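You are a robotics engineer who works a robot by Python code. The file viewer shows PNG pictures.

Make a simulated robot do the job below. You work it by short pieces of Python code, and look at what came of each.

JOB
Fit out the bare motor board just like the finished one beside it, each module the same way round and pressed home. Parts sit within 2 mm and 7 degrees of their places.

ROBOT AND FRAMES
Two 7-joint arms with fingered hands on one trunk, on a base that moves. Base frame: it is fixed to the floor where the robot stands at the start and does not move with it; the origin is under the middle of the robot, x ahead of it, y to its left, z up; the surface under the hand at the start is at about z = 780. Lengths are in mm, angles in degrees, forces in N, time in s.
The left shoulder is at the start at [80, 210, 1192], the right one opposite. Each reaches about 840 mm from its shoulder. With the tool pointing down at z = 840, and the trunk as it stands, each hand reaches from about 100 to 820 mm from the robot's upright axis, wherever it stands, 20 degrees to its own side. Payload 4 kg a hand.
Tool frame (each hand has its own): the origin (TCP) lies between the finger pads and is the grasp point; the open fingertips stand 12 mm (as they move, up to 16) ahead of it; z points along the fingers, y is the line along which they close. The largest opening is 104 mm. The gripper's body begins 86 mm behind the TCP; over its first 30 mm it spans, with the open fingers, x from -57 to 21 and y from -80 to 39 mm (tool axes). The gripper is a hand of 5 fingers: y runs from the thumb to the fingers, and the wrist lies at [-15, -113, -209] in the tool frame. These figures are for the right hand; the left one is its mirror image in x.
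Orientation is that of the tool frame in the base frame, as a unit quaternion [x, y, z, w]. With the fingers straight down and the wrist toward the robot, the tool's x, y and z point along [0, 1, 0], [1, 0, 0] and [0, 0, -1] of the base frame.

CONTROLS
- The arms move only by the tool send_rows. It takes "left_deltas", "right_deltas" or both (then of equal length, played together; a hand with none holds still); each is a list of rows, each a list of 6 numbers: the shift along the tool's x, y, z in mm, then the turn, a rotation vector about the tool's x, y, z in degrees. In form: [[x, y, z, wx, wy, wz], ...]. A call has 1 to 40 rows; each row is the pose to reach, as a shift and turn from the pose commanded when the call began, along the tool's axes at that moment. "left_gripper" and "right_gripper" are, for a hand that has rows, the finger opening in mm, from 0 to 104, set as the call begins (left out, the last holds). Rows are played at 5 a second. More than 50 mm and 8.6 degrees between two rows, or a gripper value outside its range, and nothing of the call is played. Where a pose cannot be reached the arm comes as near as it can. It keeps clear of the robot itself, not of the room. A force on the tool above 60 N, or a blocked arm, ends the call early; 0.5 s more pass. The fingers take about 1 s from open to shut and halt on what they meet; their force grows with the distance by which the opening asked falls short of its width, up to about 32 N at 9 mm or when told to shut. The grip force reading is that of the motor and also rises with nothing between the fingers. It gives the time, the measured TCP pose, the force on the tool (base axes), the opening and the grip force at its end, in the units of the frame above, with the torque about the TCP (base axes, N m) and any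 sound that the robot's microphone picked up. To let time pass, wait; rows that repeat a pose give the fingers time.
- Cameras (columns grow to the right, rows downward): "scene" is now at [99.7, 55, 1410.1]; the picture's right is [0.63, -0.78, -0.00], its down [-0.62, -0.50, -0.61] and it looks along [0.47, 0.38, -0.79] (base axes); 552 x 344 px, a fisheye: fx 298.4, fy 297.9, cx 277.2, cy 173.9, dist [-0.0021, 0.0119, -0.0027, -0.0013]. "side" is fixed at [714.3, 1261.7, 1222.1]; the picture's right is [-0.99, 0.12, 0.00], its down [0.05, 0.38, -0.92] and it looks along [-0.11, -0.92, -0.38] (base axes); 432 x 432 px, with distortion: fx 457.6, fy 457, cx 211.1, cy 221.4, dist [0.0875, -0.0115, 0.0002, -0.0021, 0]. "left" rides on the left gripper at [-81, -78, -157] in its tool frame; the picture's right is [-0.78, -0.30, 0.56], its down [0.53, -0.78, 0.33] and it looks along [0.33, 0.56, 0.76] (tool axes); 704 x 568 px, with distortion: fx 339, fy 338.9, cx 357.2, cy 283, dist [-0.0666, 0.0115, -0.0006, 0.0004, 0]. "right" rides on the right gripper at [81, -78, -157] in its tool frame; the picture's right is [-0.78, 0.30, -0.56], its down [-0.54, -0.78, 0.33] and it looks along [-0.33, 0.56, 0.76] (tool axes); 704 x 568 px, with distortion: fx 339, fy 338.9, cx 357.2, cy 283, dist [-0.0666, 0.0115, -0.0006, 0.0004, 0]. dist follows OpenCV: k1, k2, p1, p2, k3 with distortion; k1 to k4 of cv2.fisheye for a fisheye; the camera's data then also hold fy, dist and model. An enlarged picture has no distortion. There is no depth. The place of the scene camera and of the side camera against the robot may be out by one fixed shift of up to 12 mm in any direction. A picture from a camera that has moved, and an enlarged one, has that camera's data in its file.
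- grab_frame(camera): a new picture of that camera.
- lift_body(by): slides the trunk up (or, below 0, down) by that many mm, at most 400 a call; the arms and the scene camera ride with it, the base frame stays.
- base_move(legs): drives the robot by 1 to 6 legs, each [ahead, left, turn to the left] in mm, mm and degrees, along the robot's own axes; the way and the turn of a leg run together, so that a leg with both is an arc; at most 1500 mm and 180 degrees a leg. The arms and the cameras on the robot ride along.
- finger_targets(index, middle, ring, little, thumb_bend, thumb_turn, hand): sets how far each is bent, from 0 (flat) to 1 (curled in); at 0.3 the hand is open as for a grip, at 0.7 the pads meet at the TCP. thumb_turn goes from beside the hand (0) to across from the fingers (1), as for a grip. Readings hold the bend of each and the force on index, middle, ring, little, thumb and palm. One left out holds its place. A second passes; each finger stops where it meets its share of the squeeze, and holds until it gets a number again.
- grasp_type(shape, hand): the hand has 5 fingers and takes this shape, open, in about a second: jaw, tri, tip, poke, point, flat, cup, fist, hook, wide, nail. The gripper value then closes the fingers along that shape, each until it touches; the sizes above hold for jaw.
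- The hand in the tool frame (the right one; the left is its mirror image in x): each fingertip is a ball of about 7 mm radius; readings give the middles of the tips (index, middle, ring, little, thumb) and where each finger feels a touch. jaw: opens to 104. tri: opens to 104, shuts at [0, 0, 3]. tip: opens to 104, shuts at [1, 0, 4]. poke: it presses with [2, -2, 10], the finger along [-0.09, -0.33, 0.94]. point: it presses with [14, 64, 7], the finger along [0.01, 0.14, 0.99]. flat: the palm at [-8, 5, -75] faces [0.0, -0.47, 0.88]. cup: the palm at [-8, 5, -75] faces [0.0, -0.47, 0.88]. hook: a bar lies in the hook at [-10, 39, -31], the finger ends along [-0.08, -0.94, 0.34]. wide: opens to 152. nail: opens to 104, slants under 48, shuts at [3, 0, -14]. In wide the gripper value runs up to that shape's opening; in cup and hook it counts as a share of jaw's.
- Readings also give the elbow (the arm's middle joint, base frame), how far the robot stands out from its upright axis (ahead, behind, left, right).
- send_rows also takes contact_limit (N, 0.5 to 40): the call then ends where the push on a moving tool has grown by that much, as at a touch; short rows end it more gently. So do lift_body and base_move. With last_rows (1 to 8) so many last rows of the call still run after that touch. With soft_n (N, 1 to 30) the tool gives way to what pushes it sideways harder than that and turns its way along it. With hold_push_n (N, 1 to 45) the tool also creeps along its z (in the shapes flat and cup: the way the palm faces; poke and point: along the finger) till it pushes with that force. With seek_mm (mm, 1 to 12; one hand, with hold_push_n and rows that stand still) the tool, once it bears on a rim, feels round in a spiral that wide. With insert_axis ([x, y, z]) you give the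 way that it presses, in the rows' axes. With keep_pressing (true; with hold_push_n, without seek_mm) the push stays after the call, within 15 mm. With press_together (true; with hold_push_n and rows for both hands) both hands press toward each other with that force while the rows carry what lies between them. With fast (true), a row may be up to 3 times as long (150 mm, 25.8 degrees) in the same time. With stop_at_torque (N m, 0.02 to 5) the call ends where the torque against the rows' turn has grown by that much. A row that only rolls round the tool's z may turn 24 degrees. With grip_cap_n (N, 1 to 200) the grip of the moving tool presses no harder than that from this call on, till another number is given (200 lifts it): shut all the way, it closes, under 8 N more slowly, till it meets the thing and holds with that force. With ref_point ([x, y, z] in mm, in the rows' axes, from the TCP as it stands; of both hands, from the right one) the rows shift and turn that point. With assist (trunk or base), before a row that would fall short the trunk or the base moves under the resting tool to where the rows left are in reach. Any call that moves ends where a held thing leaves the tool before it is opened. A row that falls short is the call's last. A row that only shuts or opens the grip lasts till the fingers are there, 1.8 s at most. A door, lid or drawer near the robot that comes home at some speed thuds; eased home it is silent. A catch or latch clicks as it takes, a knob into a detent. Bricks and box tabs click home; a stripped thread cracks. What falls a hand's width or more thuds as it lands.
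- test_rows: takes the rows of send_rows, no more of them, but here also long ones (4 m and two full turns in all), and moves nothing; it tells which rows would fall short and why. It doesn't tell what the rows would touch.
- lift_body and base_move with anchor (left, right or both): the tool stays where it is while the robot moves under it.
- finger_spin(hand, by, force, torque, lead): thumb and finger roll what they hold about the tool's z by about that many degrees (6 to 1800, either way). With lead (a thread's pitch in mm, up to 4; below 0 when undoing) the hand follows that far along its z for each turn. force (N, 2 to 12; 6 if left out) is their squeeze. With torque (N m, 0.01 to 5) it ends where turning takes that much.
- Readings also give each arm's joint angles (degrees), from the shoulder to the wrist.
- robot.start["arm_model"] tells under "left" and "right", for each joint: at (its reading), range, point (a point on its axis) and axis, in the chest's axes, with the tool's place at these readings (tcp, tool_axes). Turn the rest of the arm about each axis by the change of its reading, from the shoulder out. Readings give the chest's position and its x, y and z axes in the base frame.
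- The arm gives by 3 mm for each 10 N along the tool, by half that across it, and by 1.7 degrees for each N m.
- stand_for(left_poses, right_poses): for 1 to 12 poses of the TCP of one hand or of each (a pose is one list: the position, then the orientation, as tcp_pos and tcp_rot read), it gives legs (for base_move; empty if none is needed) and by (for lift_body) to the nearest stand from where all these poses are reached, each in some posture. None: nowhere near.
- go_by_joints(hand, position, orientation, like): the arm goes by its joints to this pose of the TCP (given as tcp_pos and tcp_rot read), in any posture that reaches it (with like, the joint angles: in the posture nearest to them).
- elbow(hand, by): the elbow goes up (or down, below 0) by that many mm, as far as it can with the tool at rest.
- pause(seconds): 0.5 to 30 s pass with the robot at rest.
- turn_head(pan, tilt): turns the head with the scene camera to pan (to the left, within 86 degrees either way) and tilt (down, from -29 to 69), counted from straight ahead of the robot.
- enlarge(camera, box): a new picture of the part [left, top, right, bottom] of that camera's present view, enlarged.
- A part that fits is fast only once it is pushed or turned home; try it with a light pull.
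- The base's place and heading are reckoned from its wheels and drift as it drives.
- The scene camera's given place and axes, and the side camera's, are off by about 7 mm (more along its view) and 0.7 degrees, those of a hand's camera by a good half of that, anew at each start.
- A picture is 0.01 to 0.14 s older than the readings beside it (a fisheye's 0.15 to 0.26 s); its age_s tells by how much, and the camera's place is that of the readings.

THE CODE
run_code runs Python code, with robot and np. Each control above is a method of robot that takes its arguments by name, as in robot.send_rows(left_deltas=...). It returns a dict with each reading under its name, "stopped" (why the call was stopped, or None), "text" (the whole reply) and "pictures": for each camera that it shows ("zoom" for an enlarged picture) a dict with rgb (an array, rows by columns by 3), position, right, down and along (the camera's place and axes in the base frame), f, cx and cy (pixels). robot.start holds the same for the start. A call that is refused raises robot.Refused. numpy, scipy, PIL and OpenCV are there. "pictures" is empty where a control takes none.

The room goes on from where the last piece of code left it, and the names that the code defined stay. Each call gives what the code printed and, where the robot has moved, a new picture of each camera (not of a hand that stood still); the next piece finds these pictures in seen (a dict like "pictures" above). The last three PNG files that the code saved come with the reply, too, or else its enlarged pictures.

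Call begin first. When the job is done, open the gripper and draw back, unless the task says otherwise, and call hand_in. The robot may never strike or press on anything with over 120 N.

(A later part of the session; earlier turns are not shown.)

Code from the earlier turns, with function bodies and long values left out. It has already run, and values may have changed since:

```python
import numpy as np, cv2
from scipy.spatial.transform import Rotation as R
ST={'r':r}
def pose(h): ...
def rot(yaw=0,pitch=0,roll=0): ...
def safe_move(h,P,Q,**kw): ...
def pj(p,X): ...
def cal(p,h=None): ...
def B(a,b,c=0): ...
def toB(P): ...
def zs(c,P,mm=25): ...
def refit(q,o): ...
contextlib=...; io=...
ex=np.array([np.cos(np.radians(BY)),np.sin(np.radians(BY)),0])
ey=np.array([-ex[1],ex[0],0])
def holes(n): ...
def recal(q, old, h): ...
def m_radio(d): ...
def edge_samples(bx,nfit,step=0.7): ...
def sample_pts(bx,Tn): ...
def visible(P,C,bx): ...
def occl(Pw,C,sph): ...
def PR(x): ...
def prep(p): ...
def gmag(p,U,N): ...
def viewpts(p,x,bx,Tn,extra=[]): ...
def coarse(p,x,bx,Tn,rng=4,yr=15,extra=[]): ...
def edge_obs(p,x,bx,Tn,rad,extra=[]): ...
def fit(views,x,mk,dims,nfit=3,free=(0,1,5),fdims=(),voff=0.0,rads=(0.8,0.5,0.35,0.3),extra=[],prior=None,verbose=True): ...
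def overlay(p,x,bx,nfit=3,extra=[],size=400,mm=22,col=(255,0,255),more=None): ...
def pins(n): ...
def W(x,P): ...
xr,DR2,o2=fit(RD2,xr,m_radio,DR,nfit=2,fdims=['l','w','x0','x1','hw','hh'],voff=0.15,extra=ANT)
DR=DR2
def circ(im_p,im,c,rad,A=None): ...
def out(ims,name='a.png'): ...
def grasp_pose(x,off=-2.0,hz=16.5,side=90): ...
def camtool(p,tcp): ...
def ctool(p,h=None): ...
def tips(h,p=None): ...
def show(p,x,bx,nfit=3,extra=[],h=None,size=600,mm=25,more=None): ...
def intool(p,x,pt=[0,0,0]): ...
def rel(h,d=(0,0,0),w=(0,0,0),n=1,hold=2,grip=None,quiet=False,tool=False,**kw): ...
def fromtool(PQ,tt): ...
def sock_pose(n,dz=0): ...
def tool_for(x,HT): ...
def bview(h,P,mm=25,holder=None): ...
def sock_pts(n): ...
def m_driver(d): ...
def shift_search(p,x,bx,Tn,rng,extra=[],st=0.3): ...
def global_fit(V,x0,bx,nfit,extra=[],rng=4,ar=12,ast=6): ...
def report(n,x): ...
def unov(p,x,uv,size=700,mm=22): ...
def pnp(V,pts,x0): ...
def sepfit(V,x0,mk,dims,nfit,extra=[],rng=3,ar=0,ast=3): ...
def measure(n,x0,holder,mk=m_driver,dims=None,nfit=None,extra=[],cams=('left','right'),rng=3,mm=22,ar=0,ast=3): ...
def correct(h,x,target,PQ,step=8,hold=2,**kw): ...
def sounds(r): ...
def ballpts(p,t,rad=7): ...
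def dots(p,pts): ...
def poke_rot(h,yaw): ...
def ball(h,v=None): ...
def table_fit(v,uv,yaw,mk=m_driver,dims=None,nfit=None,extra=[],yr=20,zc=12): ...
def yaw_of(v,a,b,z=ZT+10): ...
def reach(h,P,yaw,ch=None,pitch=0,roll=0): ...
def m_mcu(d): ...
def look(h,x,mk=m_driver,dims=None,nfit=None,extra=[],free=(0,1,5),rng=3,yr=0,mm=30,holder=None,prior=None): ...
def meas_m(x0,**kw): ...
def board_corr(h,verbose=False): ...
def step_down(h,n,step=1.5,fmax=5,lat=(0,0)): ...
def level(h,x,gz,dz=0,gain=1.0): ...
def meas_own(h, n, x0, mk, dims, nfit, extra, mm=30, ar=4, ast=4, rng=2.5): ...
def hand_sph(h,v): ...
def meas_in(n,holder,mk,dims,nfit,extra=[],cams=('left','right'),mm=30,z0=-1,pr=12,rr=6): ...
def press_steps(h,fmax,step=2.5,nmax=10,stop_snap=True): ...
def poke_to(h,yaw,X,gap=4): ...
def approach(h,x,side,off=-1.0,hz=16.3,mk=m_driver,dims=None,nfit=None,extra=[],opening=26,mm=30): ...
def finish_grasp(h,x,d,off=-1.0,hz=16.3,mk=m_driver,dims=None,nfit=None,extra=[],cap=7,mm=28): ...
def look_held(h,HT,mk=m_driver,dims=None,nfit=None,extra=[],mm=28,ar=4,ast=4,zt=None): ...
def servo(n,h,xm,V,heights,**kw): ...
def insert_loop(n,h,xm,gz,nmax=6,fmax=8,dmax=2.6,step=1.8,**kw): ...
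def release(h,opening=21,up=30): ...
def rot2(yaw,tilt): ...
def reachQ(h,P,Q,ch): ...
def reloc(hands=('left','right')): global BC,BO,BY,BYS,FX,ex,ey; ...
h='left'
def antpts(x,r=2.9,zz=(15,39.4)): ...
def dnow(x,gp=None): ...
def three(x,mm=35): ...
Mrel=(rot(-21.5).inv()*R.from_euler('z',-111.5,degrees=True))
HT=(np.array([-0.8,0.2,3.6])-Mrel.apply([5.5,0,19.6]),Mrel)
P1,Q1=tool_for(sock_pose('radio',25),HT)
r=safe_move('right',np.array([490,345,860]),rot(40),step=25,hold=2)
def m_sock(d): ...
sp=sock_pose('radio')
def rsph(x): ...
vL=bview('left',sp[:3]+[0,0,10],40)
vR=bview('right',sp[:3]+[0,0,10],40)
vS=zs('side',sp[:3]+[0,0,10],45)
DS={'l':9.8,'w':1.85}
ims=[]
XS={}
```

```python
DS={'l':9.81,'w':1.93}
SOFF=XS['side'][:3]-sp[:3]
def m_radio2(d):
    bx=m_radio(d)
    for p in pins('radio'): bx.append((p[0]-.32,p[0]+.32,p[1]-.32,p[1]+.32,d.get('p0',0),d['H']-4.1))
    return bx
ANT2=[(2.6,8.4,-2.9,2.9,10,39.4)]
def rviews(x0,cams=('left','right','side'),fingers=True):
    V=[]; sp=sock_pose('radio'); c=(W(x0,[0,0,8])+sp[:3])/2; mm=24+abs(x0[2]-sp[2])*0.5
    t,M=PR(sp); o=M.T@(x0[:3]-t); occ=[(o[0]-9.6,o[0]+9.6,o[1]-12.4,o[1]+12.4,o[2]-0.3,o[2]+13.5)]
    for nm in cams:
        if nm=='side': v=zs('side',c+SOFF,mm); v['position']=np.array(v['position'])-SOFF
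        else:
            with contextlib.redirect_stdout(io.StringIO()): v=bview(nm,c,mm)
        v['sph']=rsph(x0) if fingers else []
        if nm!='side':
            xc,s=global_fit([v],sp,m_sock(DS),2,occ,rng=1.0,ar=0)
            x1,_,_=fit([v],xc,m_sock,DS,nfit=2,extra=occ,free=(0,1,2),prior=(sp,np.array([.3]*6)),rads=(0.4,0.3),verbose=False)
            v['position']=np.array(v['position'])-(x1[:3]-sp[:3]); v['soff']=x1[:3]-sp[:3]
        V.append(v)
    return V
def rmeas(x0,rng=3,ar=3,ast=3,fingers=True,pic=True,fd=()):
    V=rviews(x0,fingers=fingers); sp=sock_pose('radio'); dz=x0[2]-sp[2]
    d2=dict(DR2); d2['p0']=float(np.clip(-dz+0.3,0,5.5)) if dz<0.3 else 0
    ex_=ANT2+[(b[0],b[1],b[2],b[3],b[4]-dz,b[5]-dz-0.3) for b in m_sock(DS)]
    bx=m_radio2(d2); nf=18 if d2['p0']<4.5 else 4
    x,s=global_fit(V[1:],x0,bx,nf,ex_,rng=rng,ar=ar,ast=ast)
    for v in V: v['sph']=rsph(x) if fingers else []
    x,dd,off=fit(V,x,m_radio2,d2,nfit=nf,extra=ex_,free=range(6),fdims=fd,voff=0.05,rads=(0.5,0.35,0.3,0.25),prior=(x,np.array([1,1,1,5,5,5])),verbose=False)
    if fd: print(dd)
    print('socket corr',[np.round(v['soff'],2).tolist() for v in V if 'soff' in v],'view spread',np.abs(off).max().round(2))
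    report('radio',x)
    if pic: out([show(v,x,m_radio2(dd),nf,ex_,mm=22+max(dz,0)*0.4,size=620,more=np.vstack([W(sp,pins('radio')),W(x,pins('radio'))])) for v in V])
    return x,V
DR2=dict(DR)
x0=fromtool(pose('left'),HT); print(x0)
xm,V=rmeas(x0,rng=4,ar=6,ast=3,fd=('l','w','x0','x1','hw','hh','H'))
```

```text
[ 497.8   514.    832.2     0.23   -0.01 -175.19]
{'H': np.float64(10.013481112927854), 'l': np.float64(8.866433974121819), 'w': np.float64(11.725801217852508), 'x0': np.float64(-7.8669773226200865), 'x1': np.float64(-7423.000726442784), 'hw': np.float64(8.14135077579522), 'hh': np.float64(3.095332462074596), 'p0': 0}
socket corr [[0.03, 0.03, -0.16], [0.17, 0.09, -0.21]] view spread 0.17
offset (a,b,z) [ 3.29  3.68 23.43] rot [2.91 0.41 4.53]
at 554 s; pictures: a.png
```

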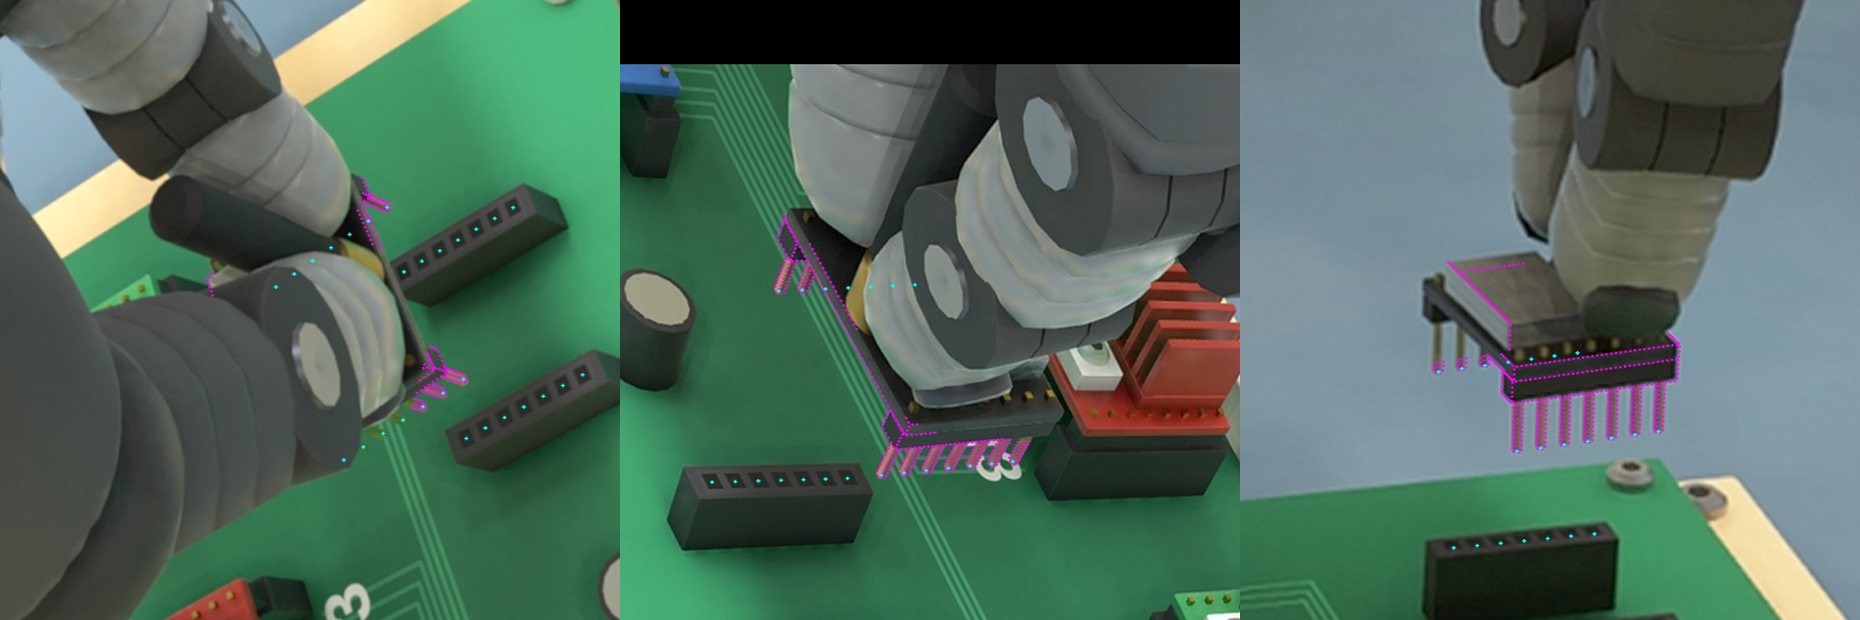

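```python
DR2.update(l=8.88,w=11.72)
for z in (10,4):
    r=correct(h,xm,sock_pose('radio',z),ctool(V[0]),step=4,hold=3)
    xm,V=rmeas(sock_pose('radio',z),rng=3,ar=3,ast=3)
```

```text
left t 555.7 pos [490.1 512.1 843. ] ypr [-89.78  -0.23  -2.98] F [0.8, -1.6, 0.2] w 1.8 gf 5.8 stop None
socket corr [[-0.03, 0.07, -0.09], [0.06, -0.11, -0.04]] view spread 0.06
offset (a,b,z) [ 0.39  0.29 10.63] rot [ 0.43 -0.13  0.03]
left t 556.8 pos [489.9 511.4 837.3] ypr [-89.89  -0.23  -3.32] F [-0.7, 0.7, -1.3] w 1.8 gf 6.3 stop None
socket corr [[-0.02, 0.1, -0.06], [0.12, -0.05, -0.06]] view spread 0.07
offset (a,b,z) [ 0.24 -0.81  3.86] rot [-0.04 -0.02  0.04]
at 557 s; pictures: scene, left, side, a.png
```

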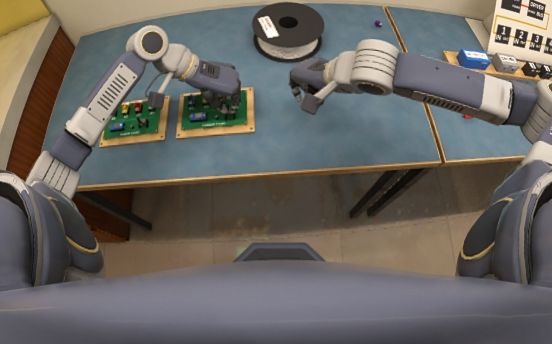

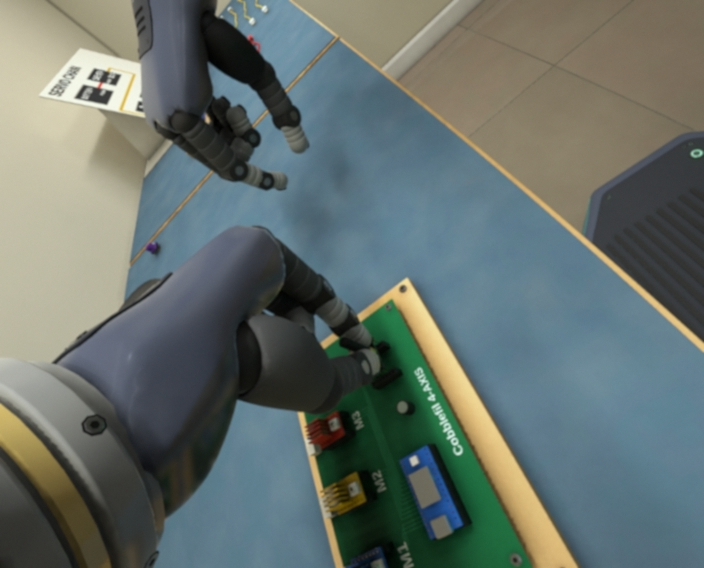

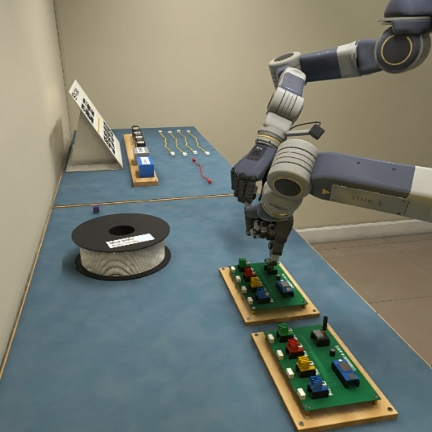

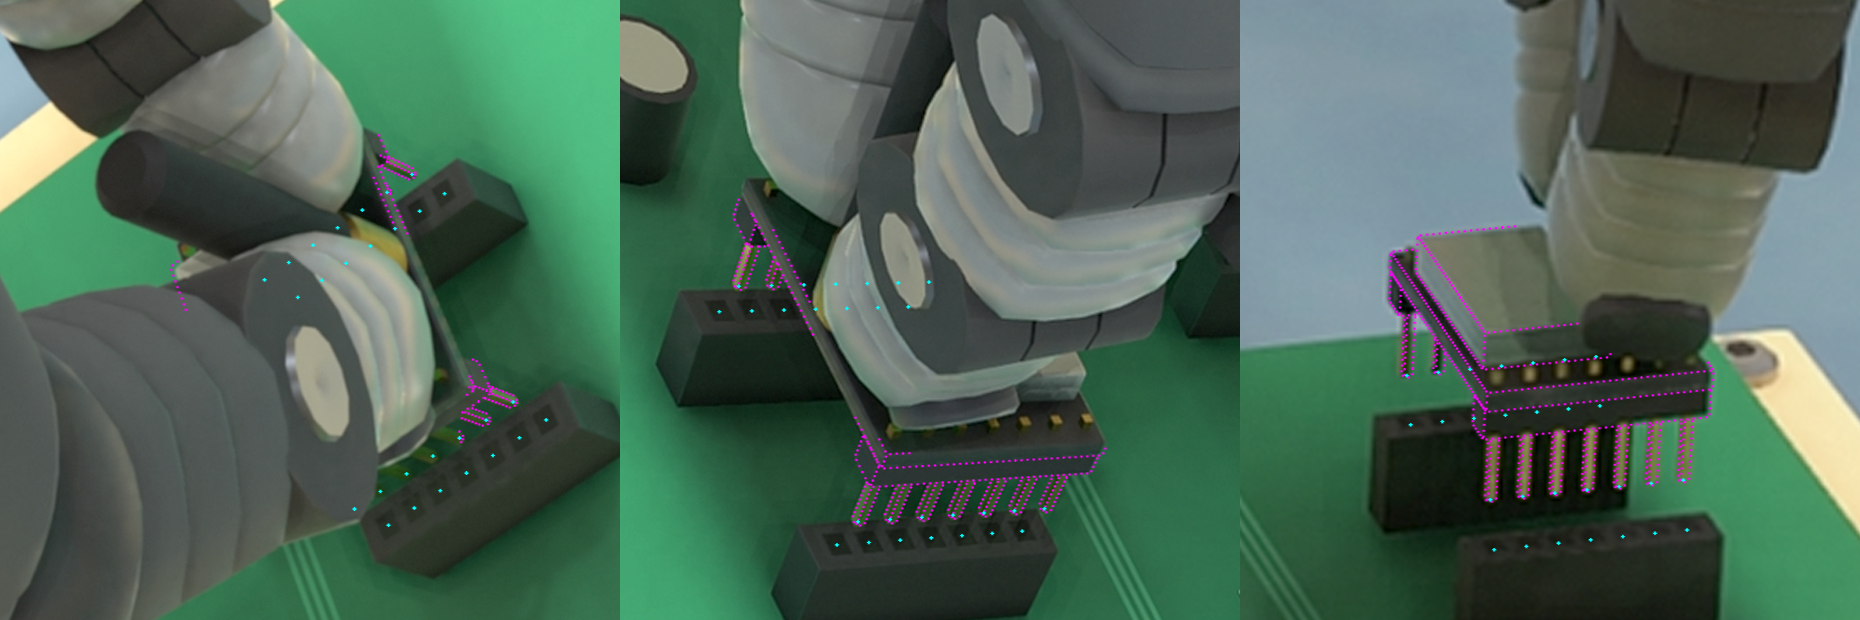

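```python
def rloop(xm,nmax,fmax,dmax,step=1.5,gz=14):
    sp=sock_pose('radio')
    for i in range(nmax):
        dz=xm[2]-sp[2]
        if dz>0.2: lat=-(xm[:3]-sp[:3])*[1,1,0]*0.8
        else: lat=-((W(xm,[0,0,gz])-sp[:3])*[1,1,0])*0.8
        lat*=min(1,1.5/max(np.linalg.norm(lat),1e-6))
        st=step
        if 0.2<dz<2.6 and np.linalg.norm((xm[:3]-sp[:3])[:2])>0.6: st=0
        r=rel(h,lat+[0,0,-st],n=2,hold=3,quiet=True); f=np.array(r[h+'_mean force']); sn=sounds(r); print('lat',lat[:2],'st',st,'F',f,r['left_finger forces'][0],r['left_finger forces'][4],sn,r['stopped'])
        x0=xm.copy(); x0[2]-=st*(0.9 if dz>1 else 0.4)
        if sn: x0=sock_pose('radio',-5.8)
        with contextlib.redirect_stdout(io.StringIO()): xm,V=rmeas(x0,rng=2,ar=3,ast=3)
        d,w=report('radio',xm)
        if f[2]>fmax or -d[2]>dmax or np.abs(w).max()>7 or sn or (d[2]<0.3 and np.hypot(d[0],d[1])>1.0): break
    return xm,V,f
xm,V,f=rloop(xm,9,4.0,1.5)
```

```text
lat [-0.24  0.63] st 1.5 F [ 0.23 -0.33  0.39] 6.5 6.5 [] None
offset (a,b,z) [-0.84 -0.67  2.25] rot [-0.05  0.1   0.04]
lat [0.63 0.58] st 0 F [-0.04 -0.87  0.59] 6.8 6.2 [] None
offset (a,b,z) [-0.32  0.05  1.5 ] rot [-2.08  1.44  0.2 ]
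lat [ 0.26 -0.02] st 1.5 F [-0.17 -0.95  0.88] 7.1 6.3 [] None
offset (a,b,z) [0.01 0.02 1.  ] rot [-1.85  3.12  0.4 ]
lat [-0.01 -0.02] st 1.5 F [-0.28 -0.49  1.68] 7.2 6.9 [] None
offset (a,b,z) [0.36 0.05 0.18] rot [-1.46  0.96  0.48]
lat [-0.47 -0.35] st 1.5 F [-0.82 -0.28  2.2 ] 7.1 7.4 [] None
offset (a,b,z) [ 0.45  0.1  -0.16] rot [-1.12 -2.87  0.54]
lat [ 0.21 -0.33] st 1.5 F [-1.35  0.35  4.18] 6.8 9.3 [] None
offset (a,b,z) [ 0.72  0.06 -1.03] rot [-0.59 -3.18  0.97]
at 563 s; pictures: scene, left, side, a.png
```

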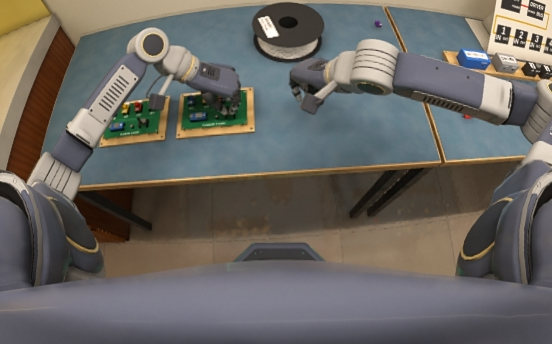

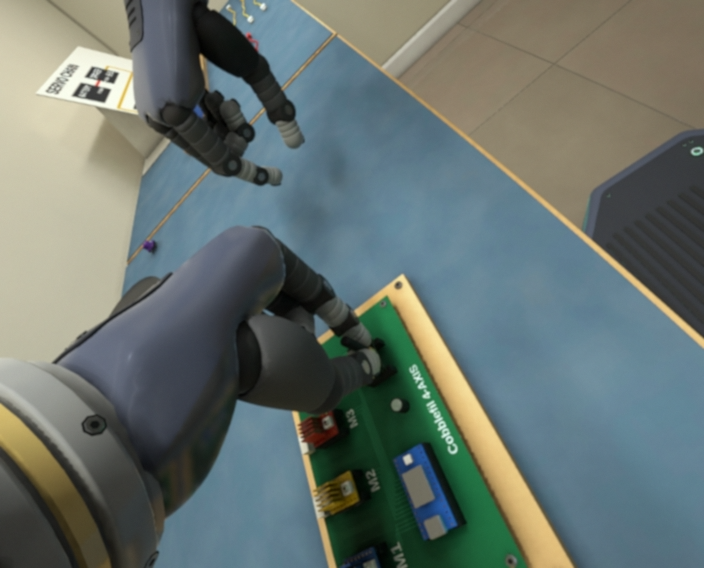

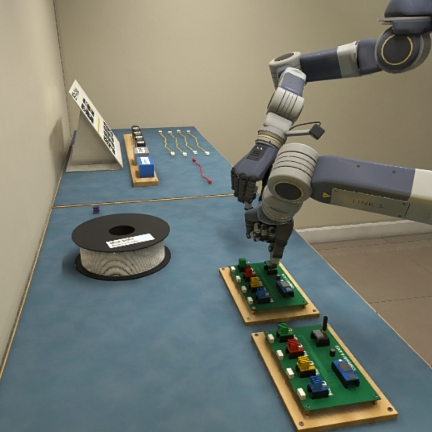

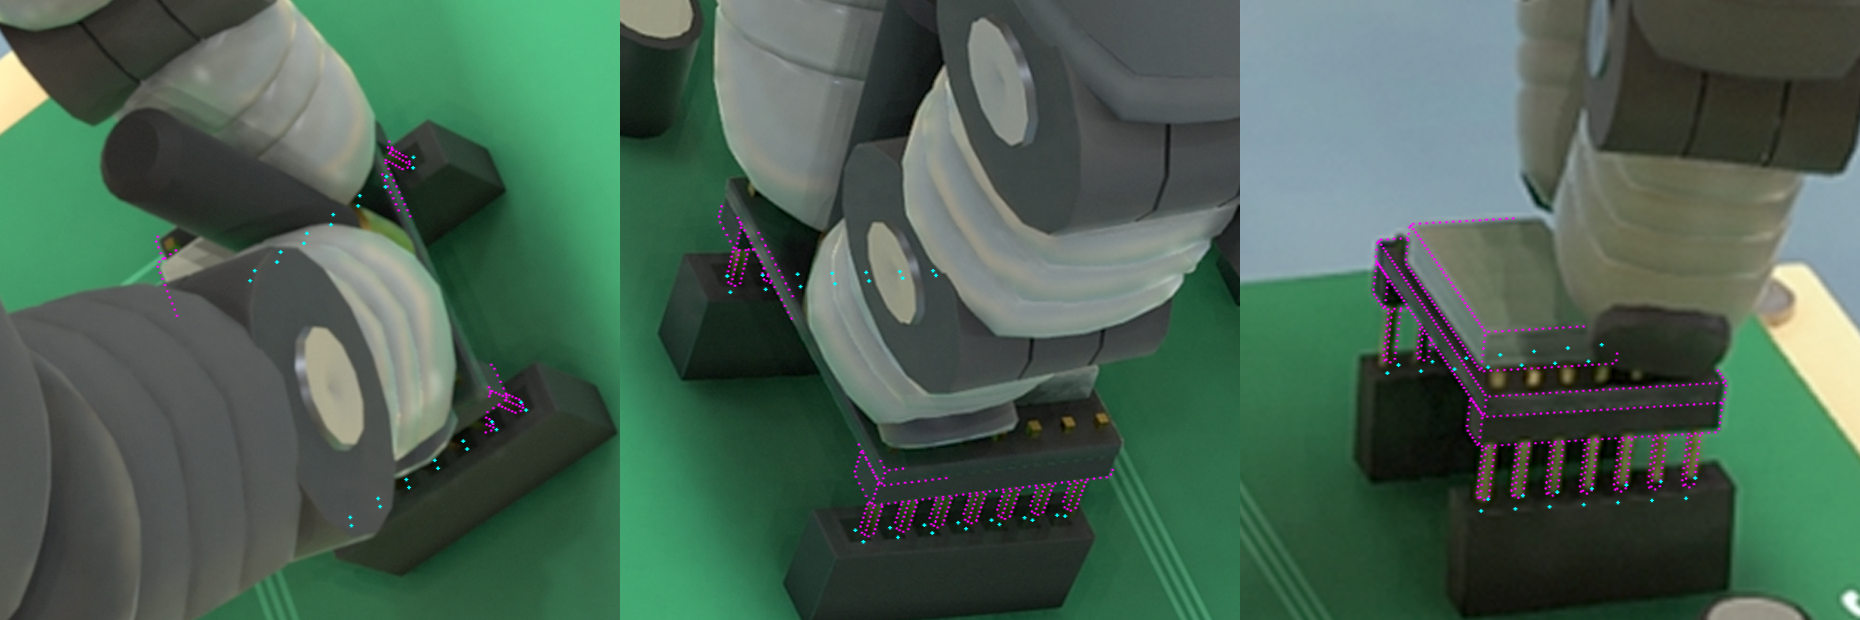

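```python
r=rel(h,1.1*ex+[0,0,0.3],6*ey,n=4,hold=3); print(r['left_mean force'],r['left_finger forces'],r['left_touch'],sounds(r))
x0=xm.copy()
xm,V=rmeas(x0,rng=2,ar=6,ast=3)
```

```text
left t 564.9 pos [492.5 511.8 830.6] ypr [-89.72   5.5   -3.46] F [-0.5, 0.7, 5.7] w 2.0 gf 5.7 stop None
[-1.07, 0.56, 4.35] [7.0, 0.0, 0.1, 0.1, 9.6, 0.1] [[-1.1, 3.9, 3.9], None, None, None, [0.6, -5.4, 4.7]] []
socket corr [[-0.04, 0.03, -0.05], [0.09, -0.04, -0.03]] view spread 0.16
offset (a,b,z) [ 0.7   0.08 -1.09] rot [-0.88 -1.43  1.08]
at 565 s; pictures: scene, left, side, a.png
```

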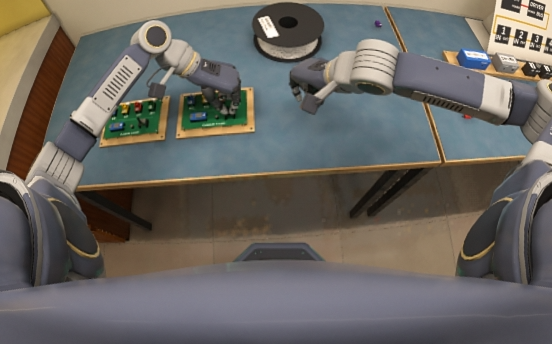

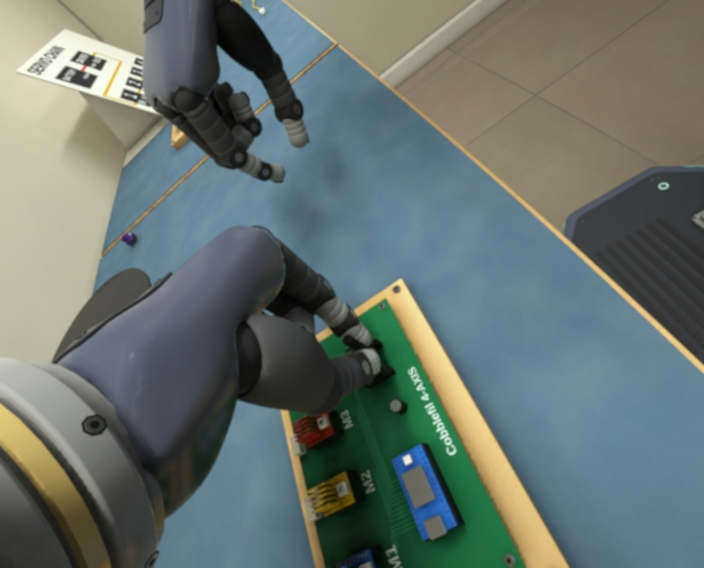

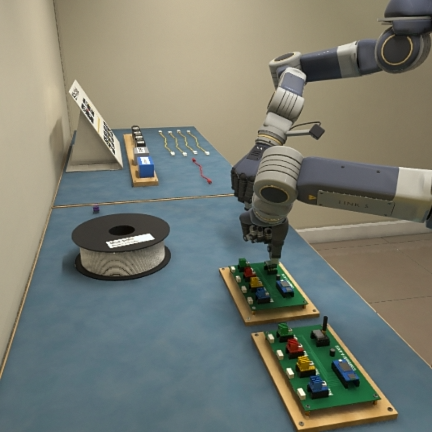

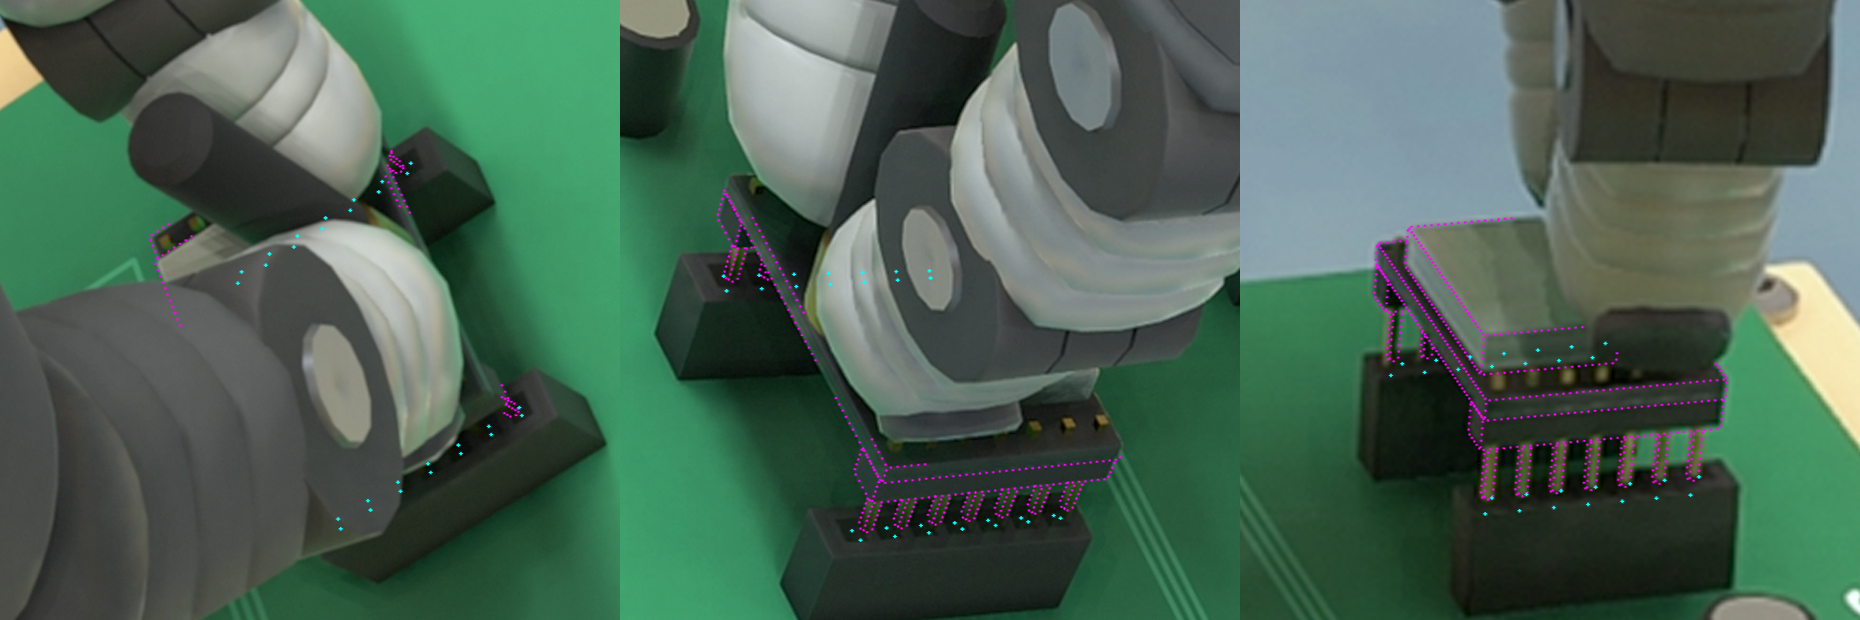

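```python
def rloop2(xm,nmax,fmax,dmax,step=1.5,gz=18,ff=0.25):
    sp=sock_pose('radio')
    for i in range(nmax):
        lat=-((W(xm,[0,0,gz])-xm[:3])*[1,1,0])*0.8+ff*ex
        lat*=min(1,1.5/max(np.linalg.norm(lat),1e-6))
        r=rel(h,lat+[0,0,-step],n=2,hold=3,quiet=True); f=np.array(r[h+'_mean force']); sn=sounds(r); print('lat',lat[:2],'F',f,r['left_finger forces'][0],r['left_finger forces'][4],r['left_touch'][0],r['left_touch'][4],sn,r['stopped'])
        x0=xm.copy(); x0[2]-=step*0.4
        if sn: x0=sock_pose('radio',-5.8)
        with contextlib.redirect_stdout(io.StringIO()): xm,V=rmeas(x0,rng=2,ar=3,ast=3)
        d,w=report('radio',xm)
        if f[2]>fmax or -d[2]>dmax or np.abs(w).max()>6 or sn or np.hypot(d[0],d[1])>1.0: break
    return xm,V,f
xm,V,f=rloop2(xm,4,7.5,5.5)
```

```text
lat [ 0.61 -0.2 ] F [-2.36  1.5   7.62] 6.7 12.1 [-2.1, 2.4, 3.4] [0.0, -5.2, 6.1] [] None
offset (a,b,z) [ 0.69  0.11 -1.45] rot [-1.51 -2.97  1.51]
at 566 s; pictures: scene, side, a.png
```

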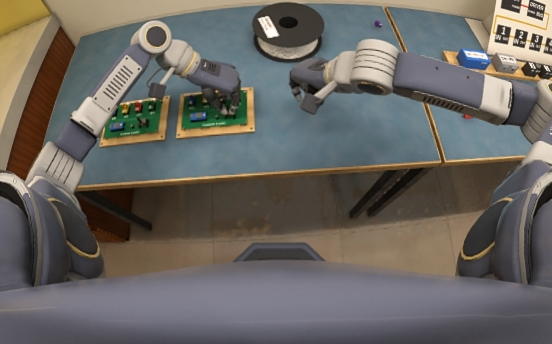

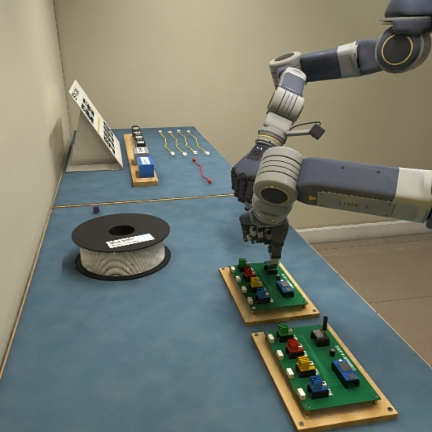

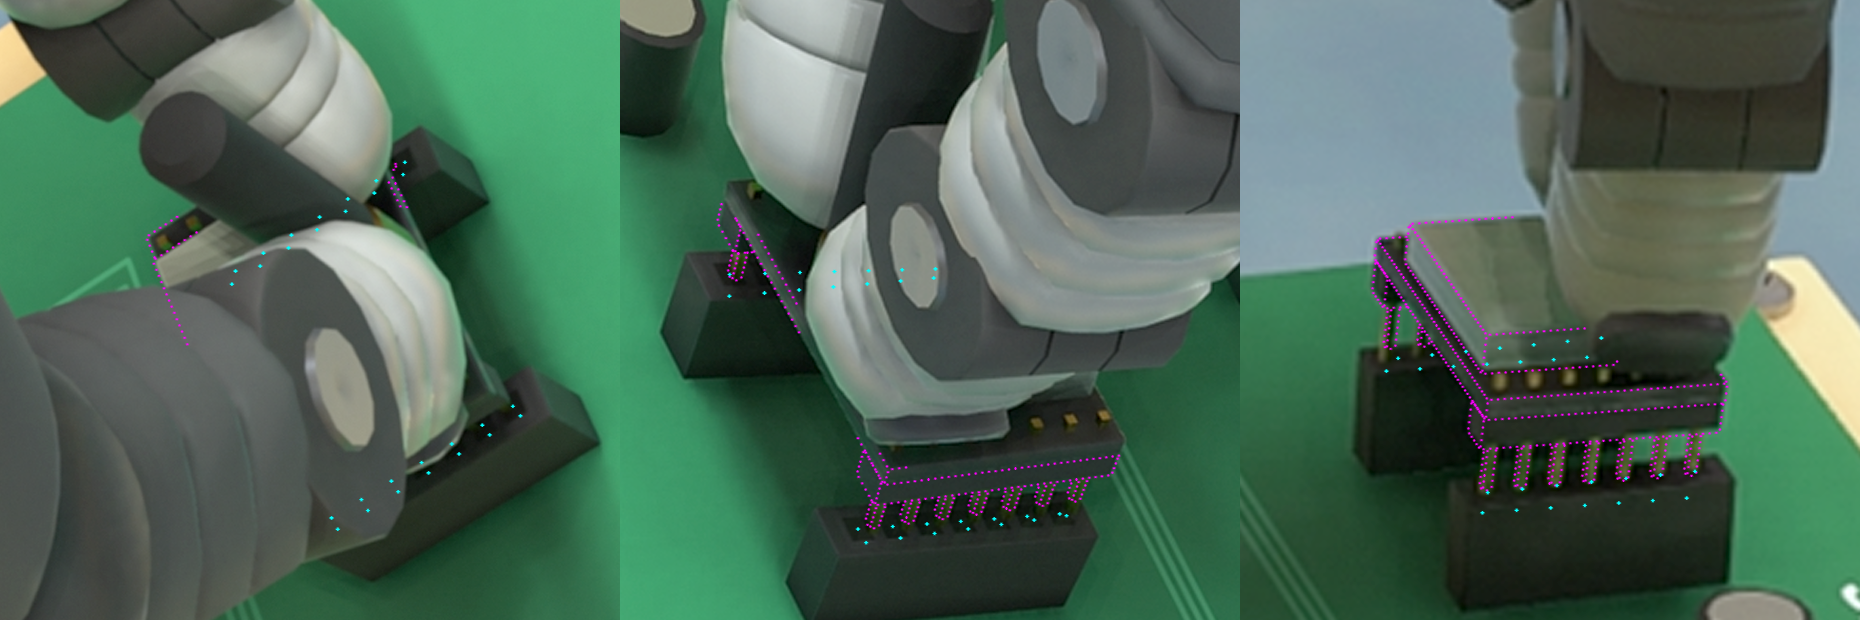

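```python
r=rel(h,1.0*ex-0.6*ey+[0,0,-0.3],3*ex,n=3,hold=3); print(r['left_mean force'],r['left_finger forces'],r['left_touch'],r['left_fingertips'],sounds(r))
xm,V=rmeas(xm,rng=2,ar=3,ast=3)
```

```text
left t 567.3 pos [491.1 512.1 829.5] ypr [-89.73   5.84  -0.82] F [-3.1, 1.3, 6.2] w 2.1 gf 6.1 stop None
[-2.98, 1.84, 6.52] [6.7, 0.0, 0.1, 0.1, 11.7, 0.0] [[-1.8, 1.6, 4.4], None, None, None, [-0.9, -4.9, 4.1]] [[-1.7, 7.0, 4.1], [9.4, -2.0, -57.8], [25.8, -3.8, -65.9], [36.2, -4.9, -71.9], [-1.0, -9.2, 3.7]] []
socket corr [[-0.06, 0.02, -0.01], [0.07, -0.05, 0.06]] view spread 0.16
offset (a,b,z) [ 0.66  0.08 -1.46] rot [-1.53 -2.91  1.51]
at 567 s; pictures: scene, side, a.png
```

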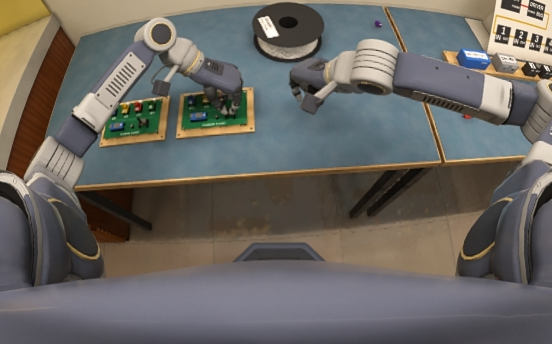

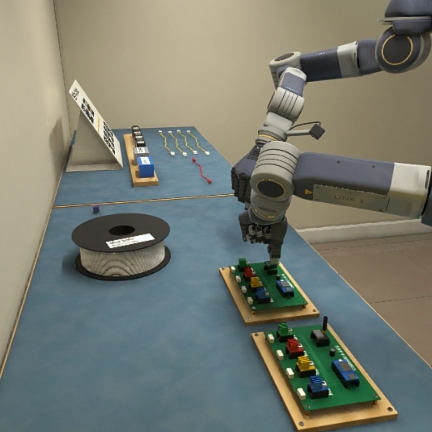

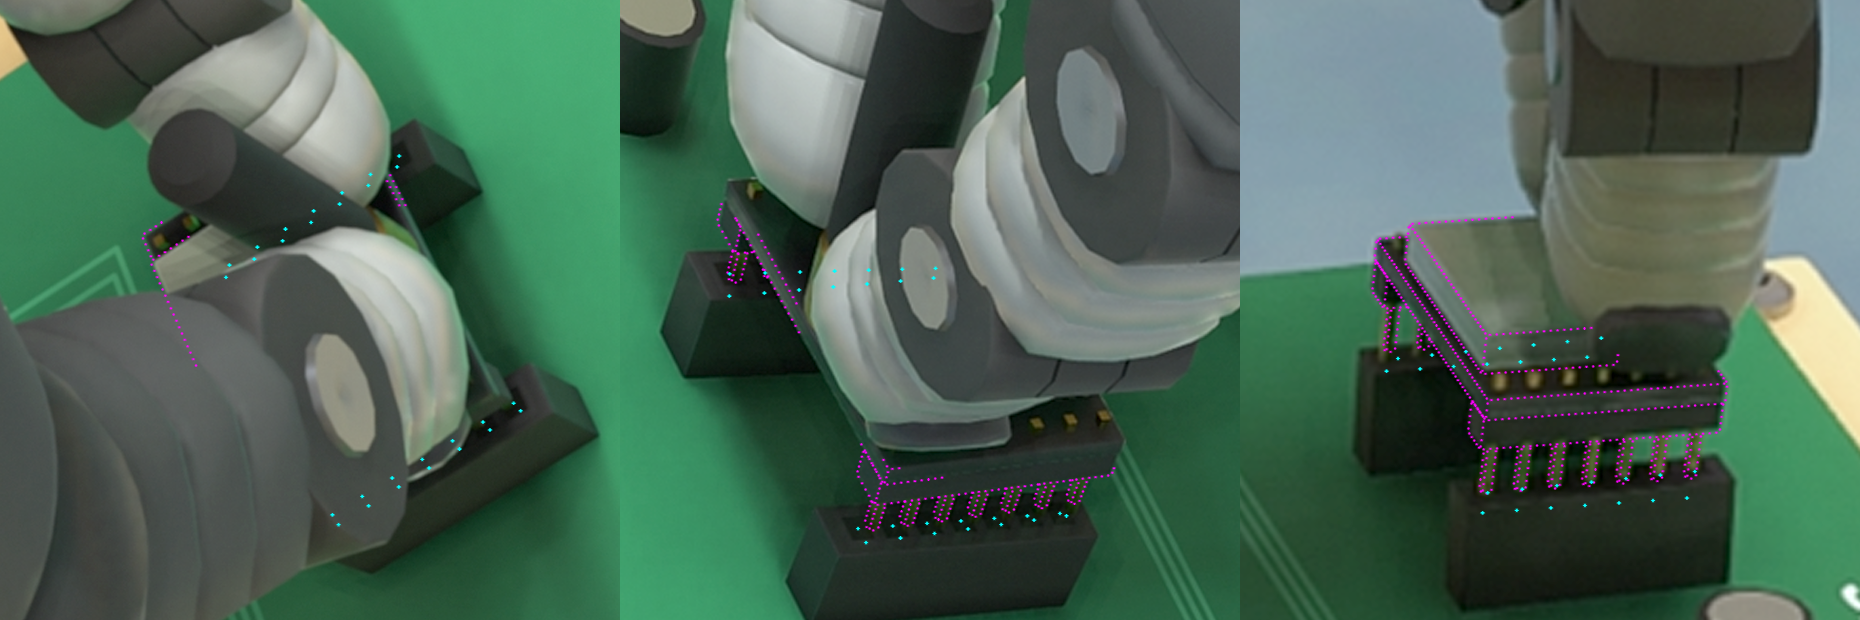

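```python
xm,V,f=rloop2(xm,5,12.5,5.5,ff=0.0)
```

```text
lat [ 0.74 -0.37] F [-3.28  2.35  8.41] 6.4 14.2 [-1.6, 2.4, 4.7] [-0.8, -6.0, 5.7] [] None
offset (a,b,z) [ 0.67  0.13 -1.53] rot [-0.97 -3.56  1.52]
lat [ 0.9  -0.23] F [-5.1   3.39 11.1 ] 6.2 17.2 [-1.9, 2.0, 4.5] [-1.3, -7.3, 6.2] [] None
offset (a,b,z) [ 0.68  0.13 -1.63] rot [-1.07 -4.29  1.47]
lat [ 1.08 -0.25] F [-7.31  4.1  13.21] 7.0 19.3 [-2.1, 3.3, 4.8] [-2.4, -7.5, 6.0] [] None
offset (a,b,z) [ 0.67  0.14 -1.71] rot [-1.18 -4.52  1.48]
at 571 s; pictures: scene, side, a.png
```

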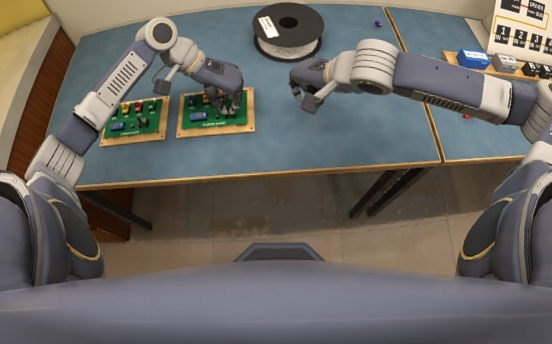

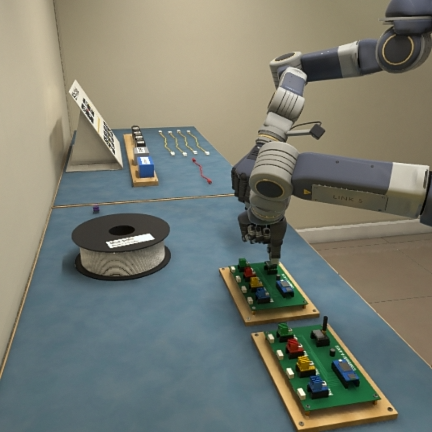

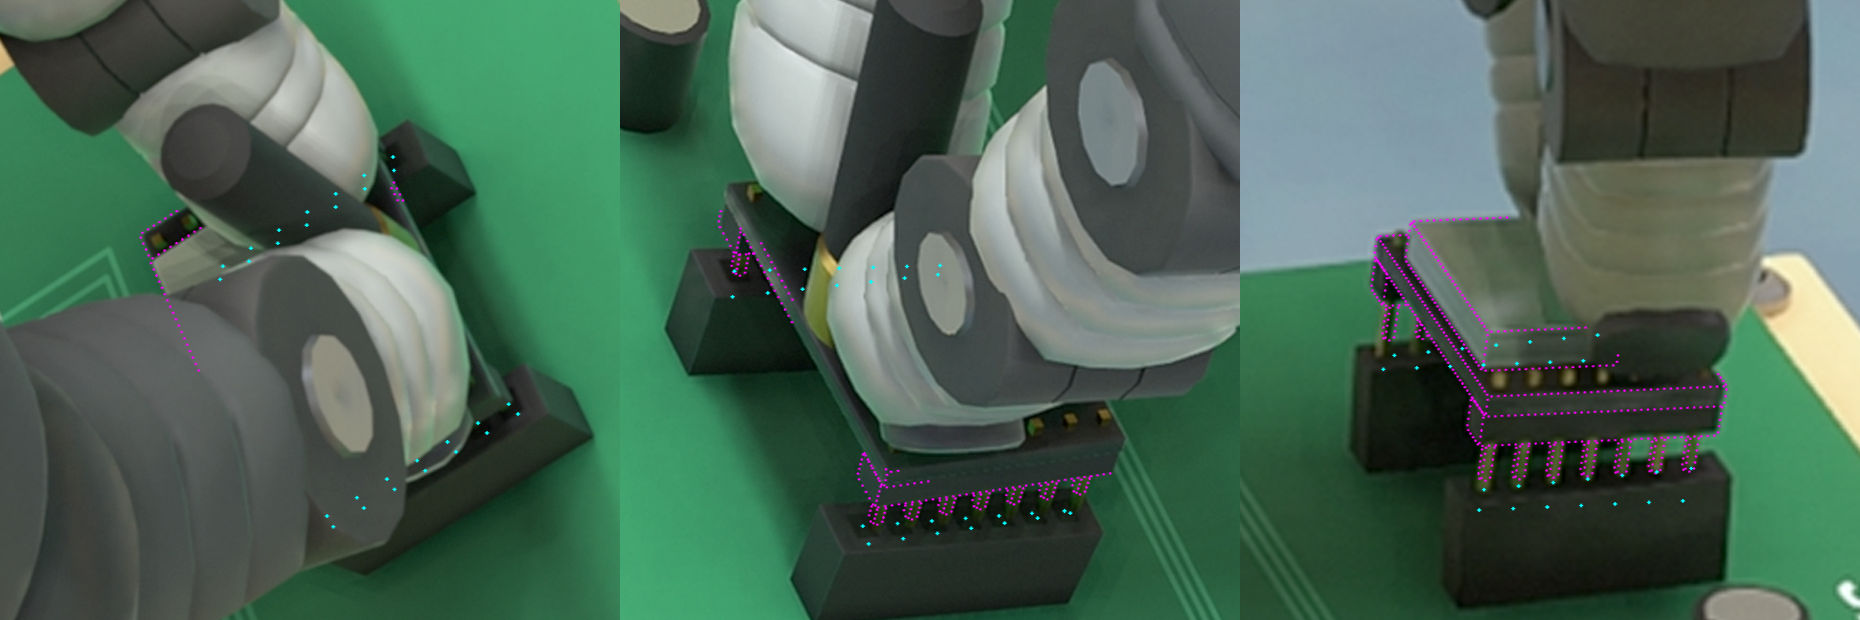

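```python
for i in range(6):
    f=np.array(r['left_mean force']) if i else f
    if f[2]<2.5 and np.hypot(f[0],f[1])<1.0: break
    dd=np.r_[f[0]*0.28,f[1]*0.2,max(f[2]-1.5,0)*0.25]; dd*=min(1,2.8/np.linalg.norm(dd))
    r=rel(h,dd,n=2,hold=3,quiet=True); print(dd,r['left_mean force'],r['left_finger forces'][0],r['left_finger forces'][4],r['left_touch'][0],r['left_touch'][4],sounds(r))
    with contextlib.redirect_stdout(io.StringIO()): xm,V=rmeas(xm,rng=2,ar=3,ast=3)
    report('radio',xm)
```

```text
[-1.56  0.63  2.24] [-5.21, 1.46, 9.5] 7.1 15.7 [-3.2, 2.7, 5.3] [-1.4, -5.7, 6.1] []
offset (a,b,z) [ 0.58  0.08 -1.7 ] rot [-1.47 -4.12  1.5 ]
[-1.46  0.29  2.  ] [-4.06, 1.38, 5.02] 6.2 10.5 [-3.0, 1.7, 4.2] [-0.7, -5.9, 6.0] []
offset (a,b,z) [ 0.54  0.05 -1.65] rot [-1.65 -3.56  1.47]
[-1.14  0.28  0.88] [-2.58, 1.15, 4.56] 6.7 10.0 [-2.6, 2.1, 4.7] [-1.1, -4.8, 4.9] []
offset (a,b,z) [ 0.58  0.09 -1.63] rot [-1.65 -3.66  1.47]
[-0.72  0.23  0.76] [-1.37, 1.24, 2.66] 5.8 9.2 [-2.2, 2.1, 3.5] [-1.7, -5.2, 5.2] []
offset (a,b,z) [ 0.6   0.06 -1.65] rot [-1.7  -4.12  1.51]
[-0.38  0.25  0.29] [-0.68, 0.63, 1.99] 6.2 8.5 [-1.2, 2.6, 4.3] [-1.2, -4.1, 4.0] []
offset (a,b,z) [ 0.65  0.08 -1.63] rot [-1.5  -5.01  1.67]
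at 576 s; pictures: scene, side, a.png
```

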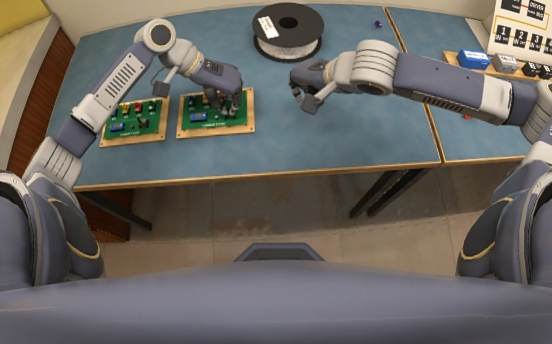

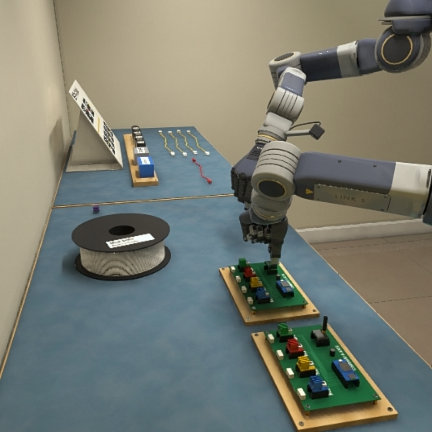

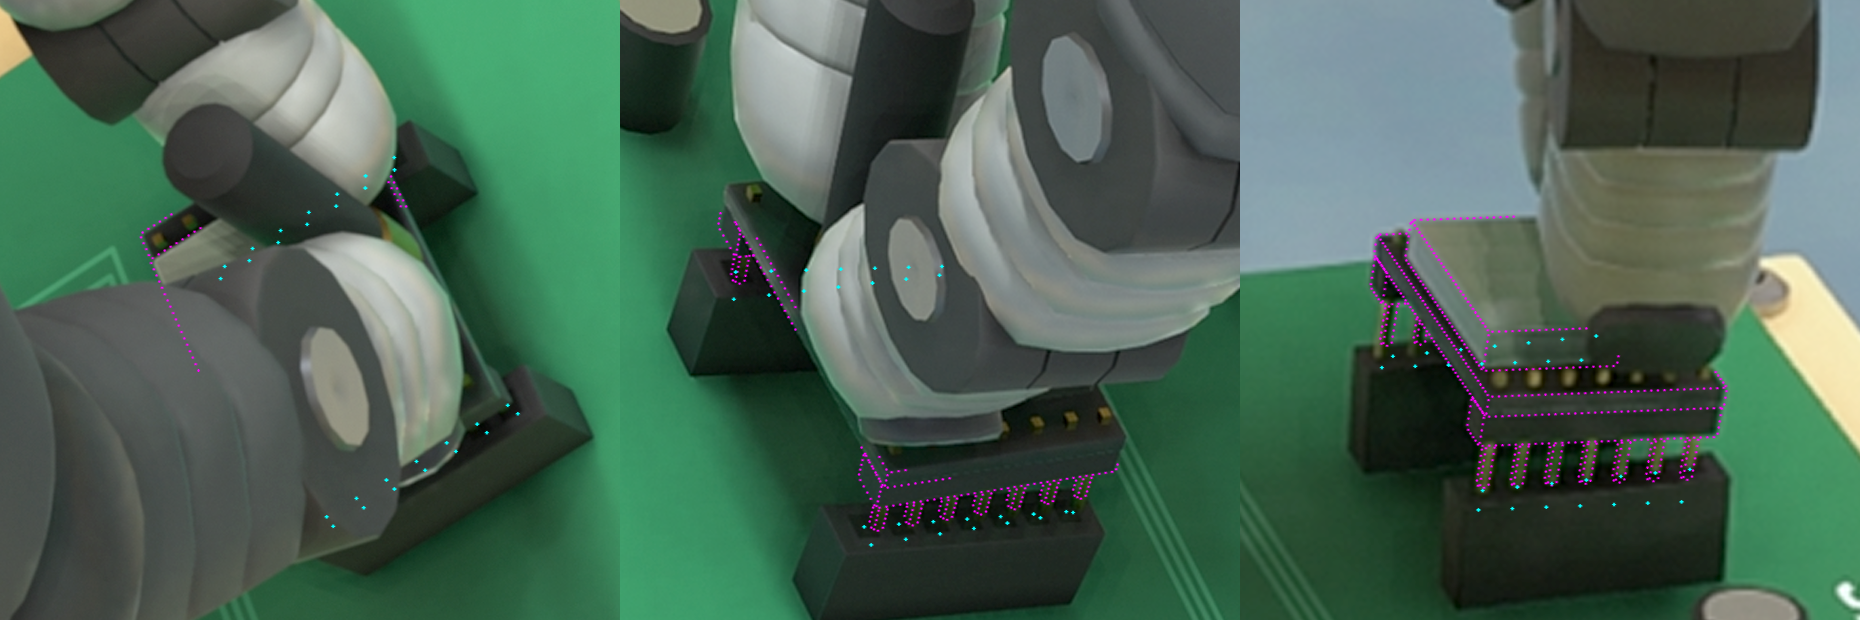

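```python
r=rel(h,[0,0,0.8],n=2,hold=3,quiet=True); print(r['left_mean force'])
r=rel(h,hold=5,grip=12); print(sounds(r),r['left_finger forces'],r['left_mean force'])
r=rel(h,[0,0,3.5],n=2,hold=3,quiet=True); print(r['left_mean force'],r['left_finger forces'],r['left_fingertips'])
_rs=rsph
def rsph(x):
    P,Q=pose('left'); t=np.array(ST['r']['left_fingertips']); o=[]
    for tp,d in((t[0],np.array([0,0.5,-0.87])),(t[4],np.array([0,-0.6,-0.8]))):
        for s in np.arange(0,44,4): o.append((P+Q.apply(tp+s*d),9.3+0.1*s))
    return o
xm,V=rmeas(xm,rng=2,ar=6,ast=3)
t,M=PR(xm); print('tips in module',(tips(h,V[0])[[0,4]]-t)@M)
```

```text
[0.13, -0.45, 1.59]
left t 579.3 pos [491.1 512.6 829.1] ypr [-89.72   5.84  -0.93] F [1.0, 0.3, 0.6] w 11.9 gf 0.0 stop None
[] [0.0, 0.0, 0.1, 0.1, 0.0, 0.0] [-0.15, 0.07, 0.42]
[-0.18, -0.17, 0.2] [0.0, 0.1, 0.0, 0.0, 0.0, 0.0] [[-1.4, 12.5, 3.8], [8.1, -4.6, -47.1], [25.0, -6.9, -54.8], [36.2, -8.8, -60.8], [0.3, -15.0, 2.9]]
socket corr [[-0.07, 0.08, -0.02], [0.04, -0.07, 0.0]] view spread 0.12
offset (a,b,z) [ 0.67  0.01 -1.7 ] rot [-1.22 -6.44  1.73]
tips in module [[  5.96  11.82  22.91]
 [  1.35 -15.35  23.61]]
at 580 s; pictures: scene, left, side, a.png
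```

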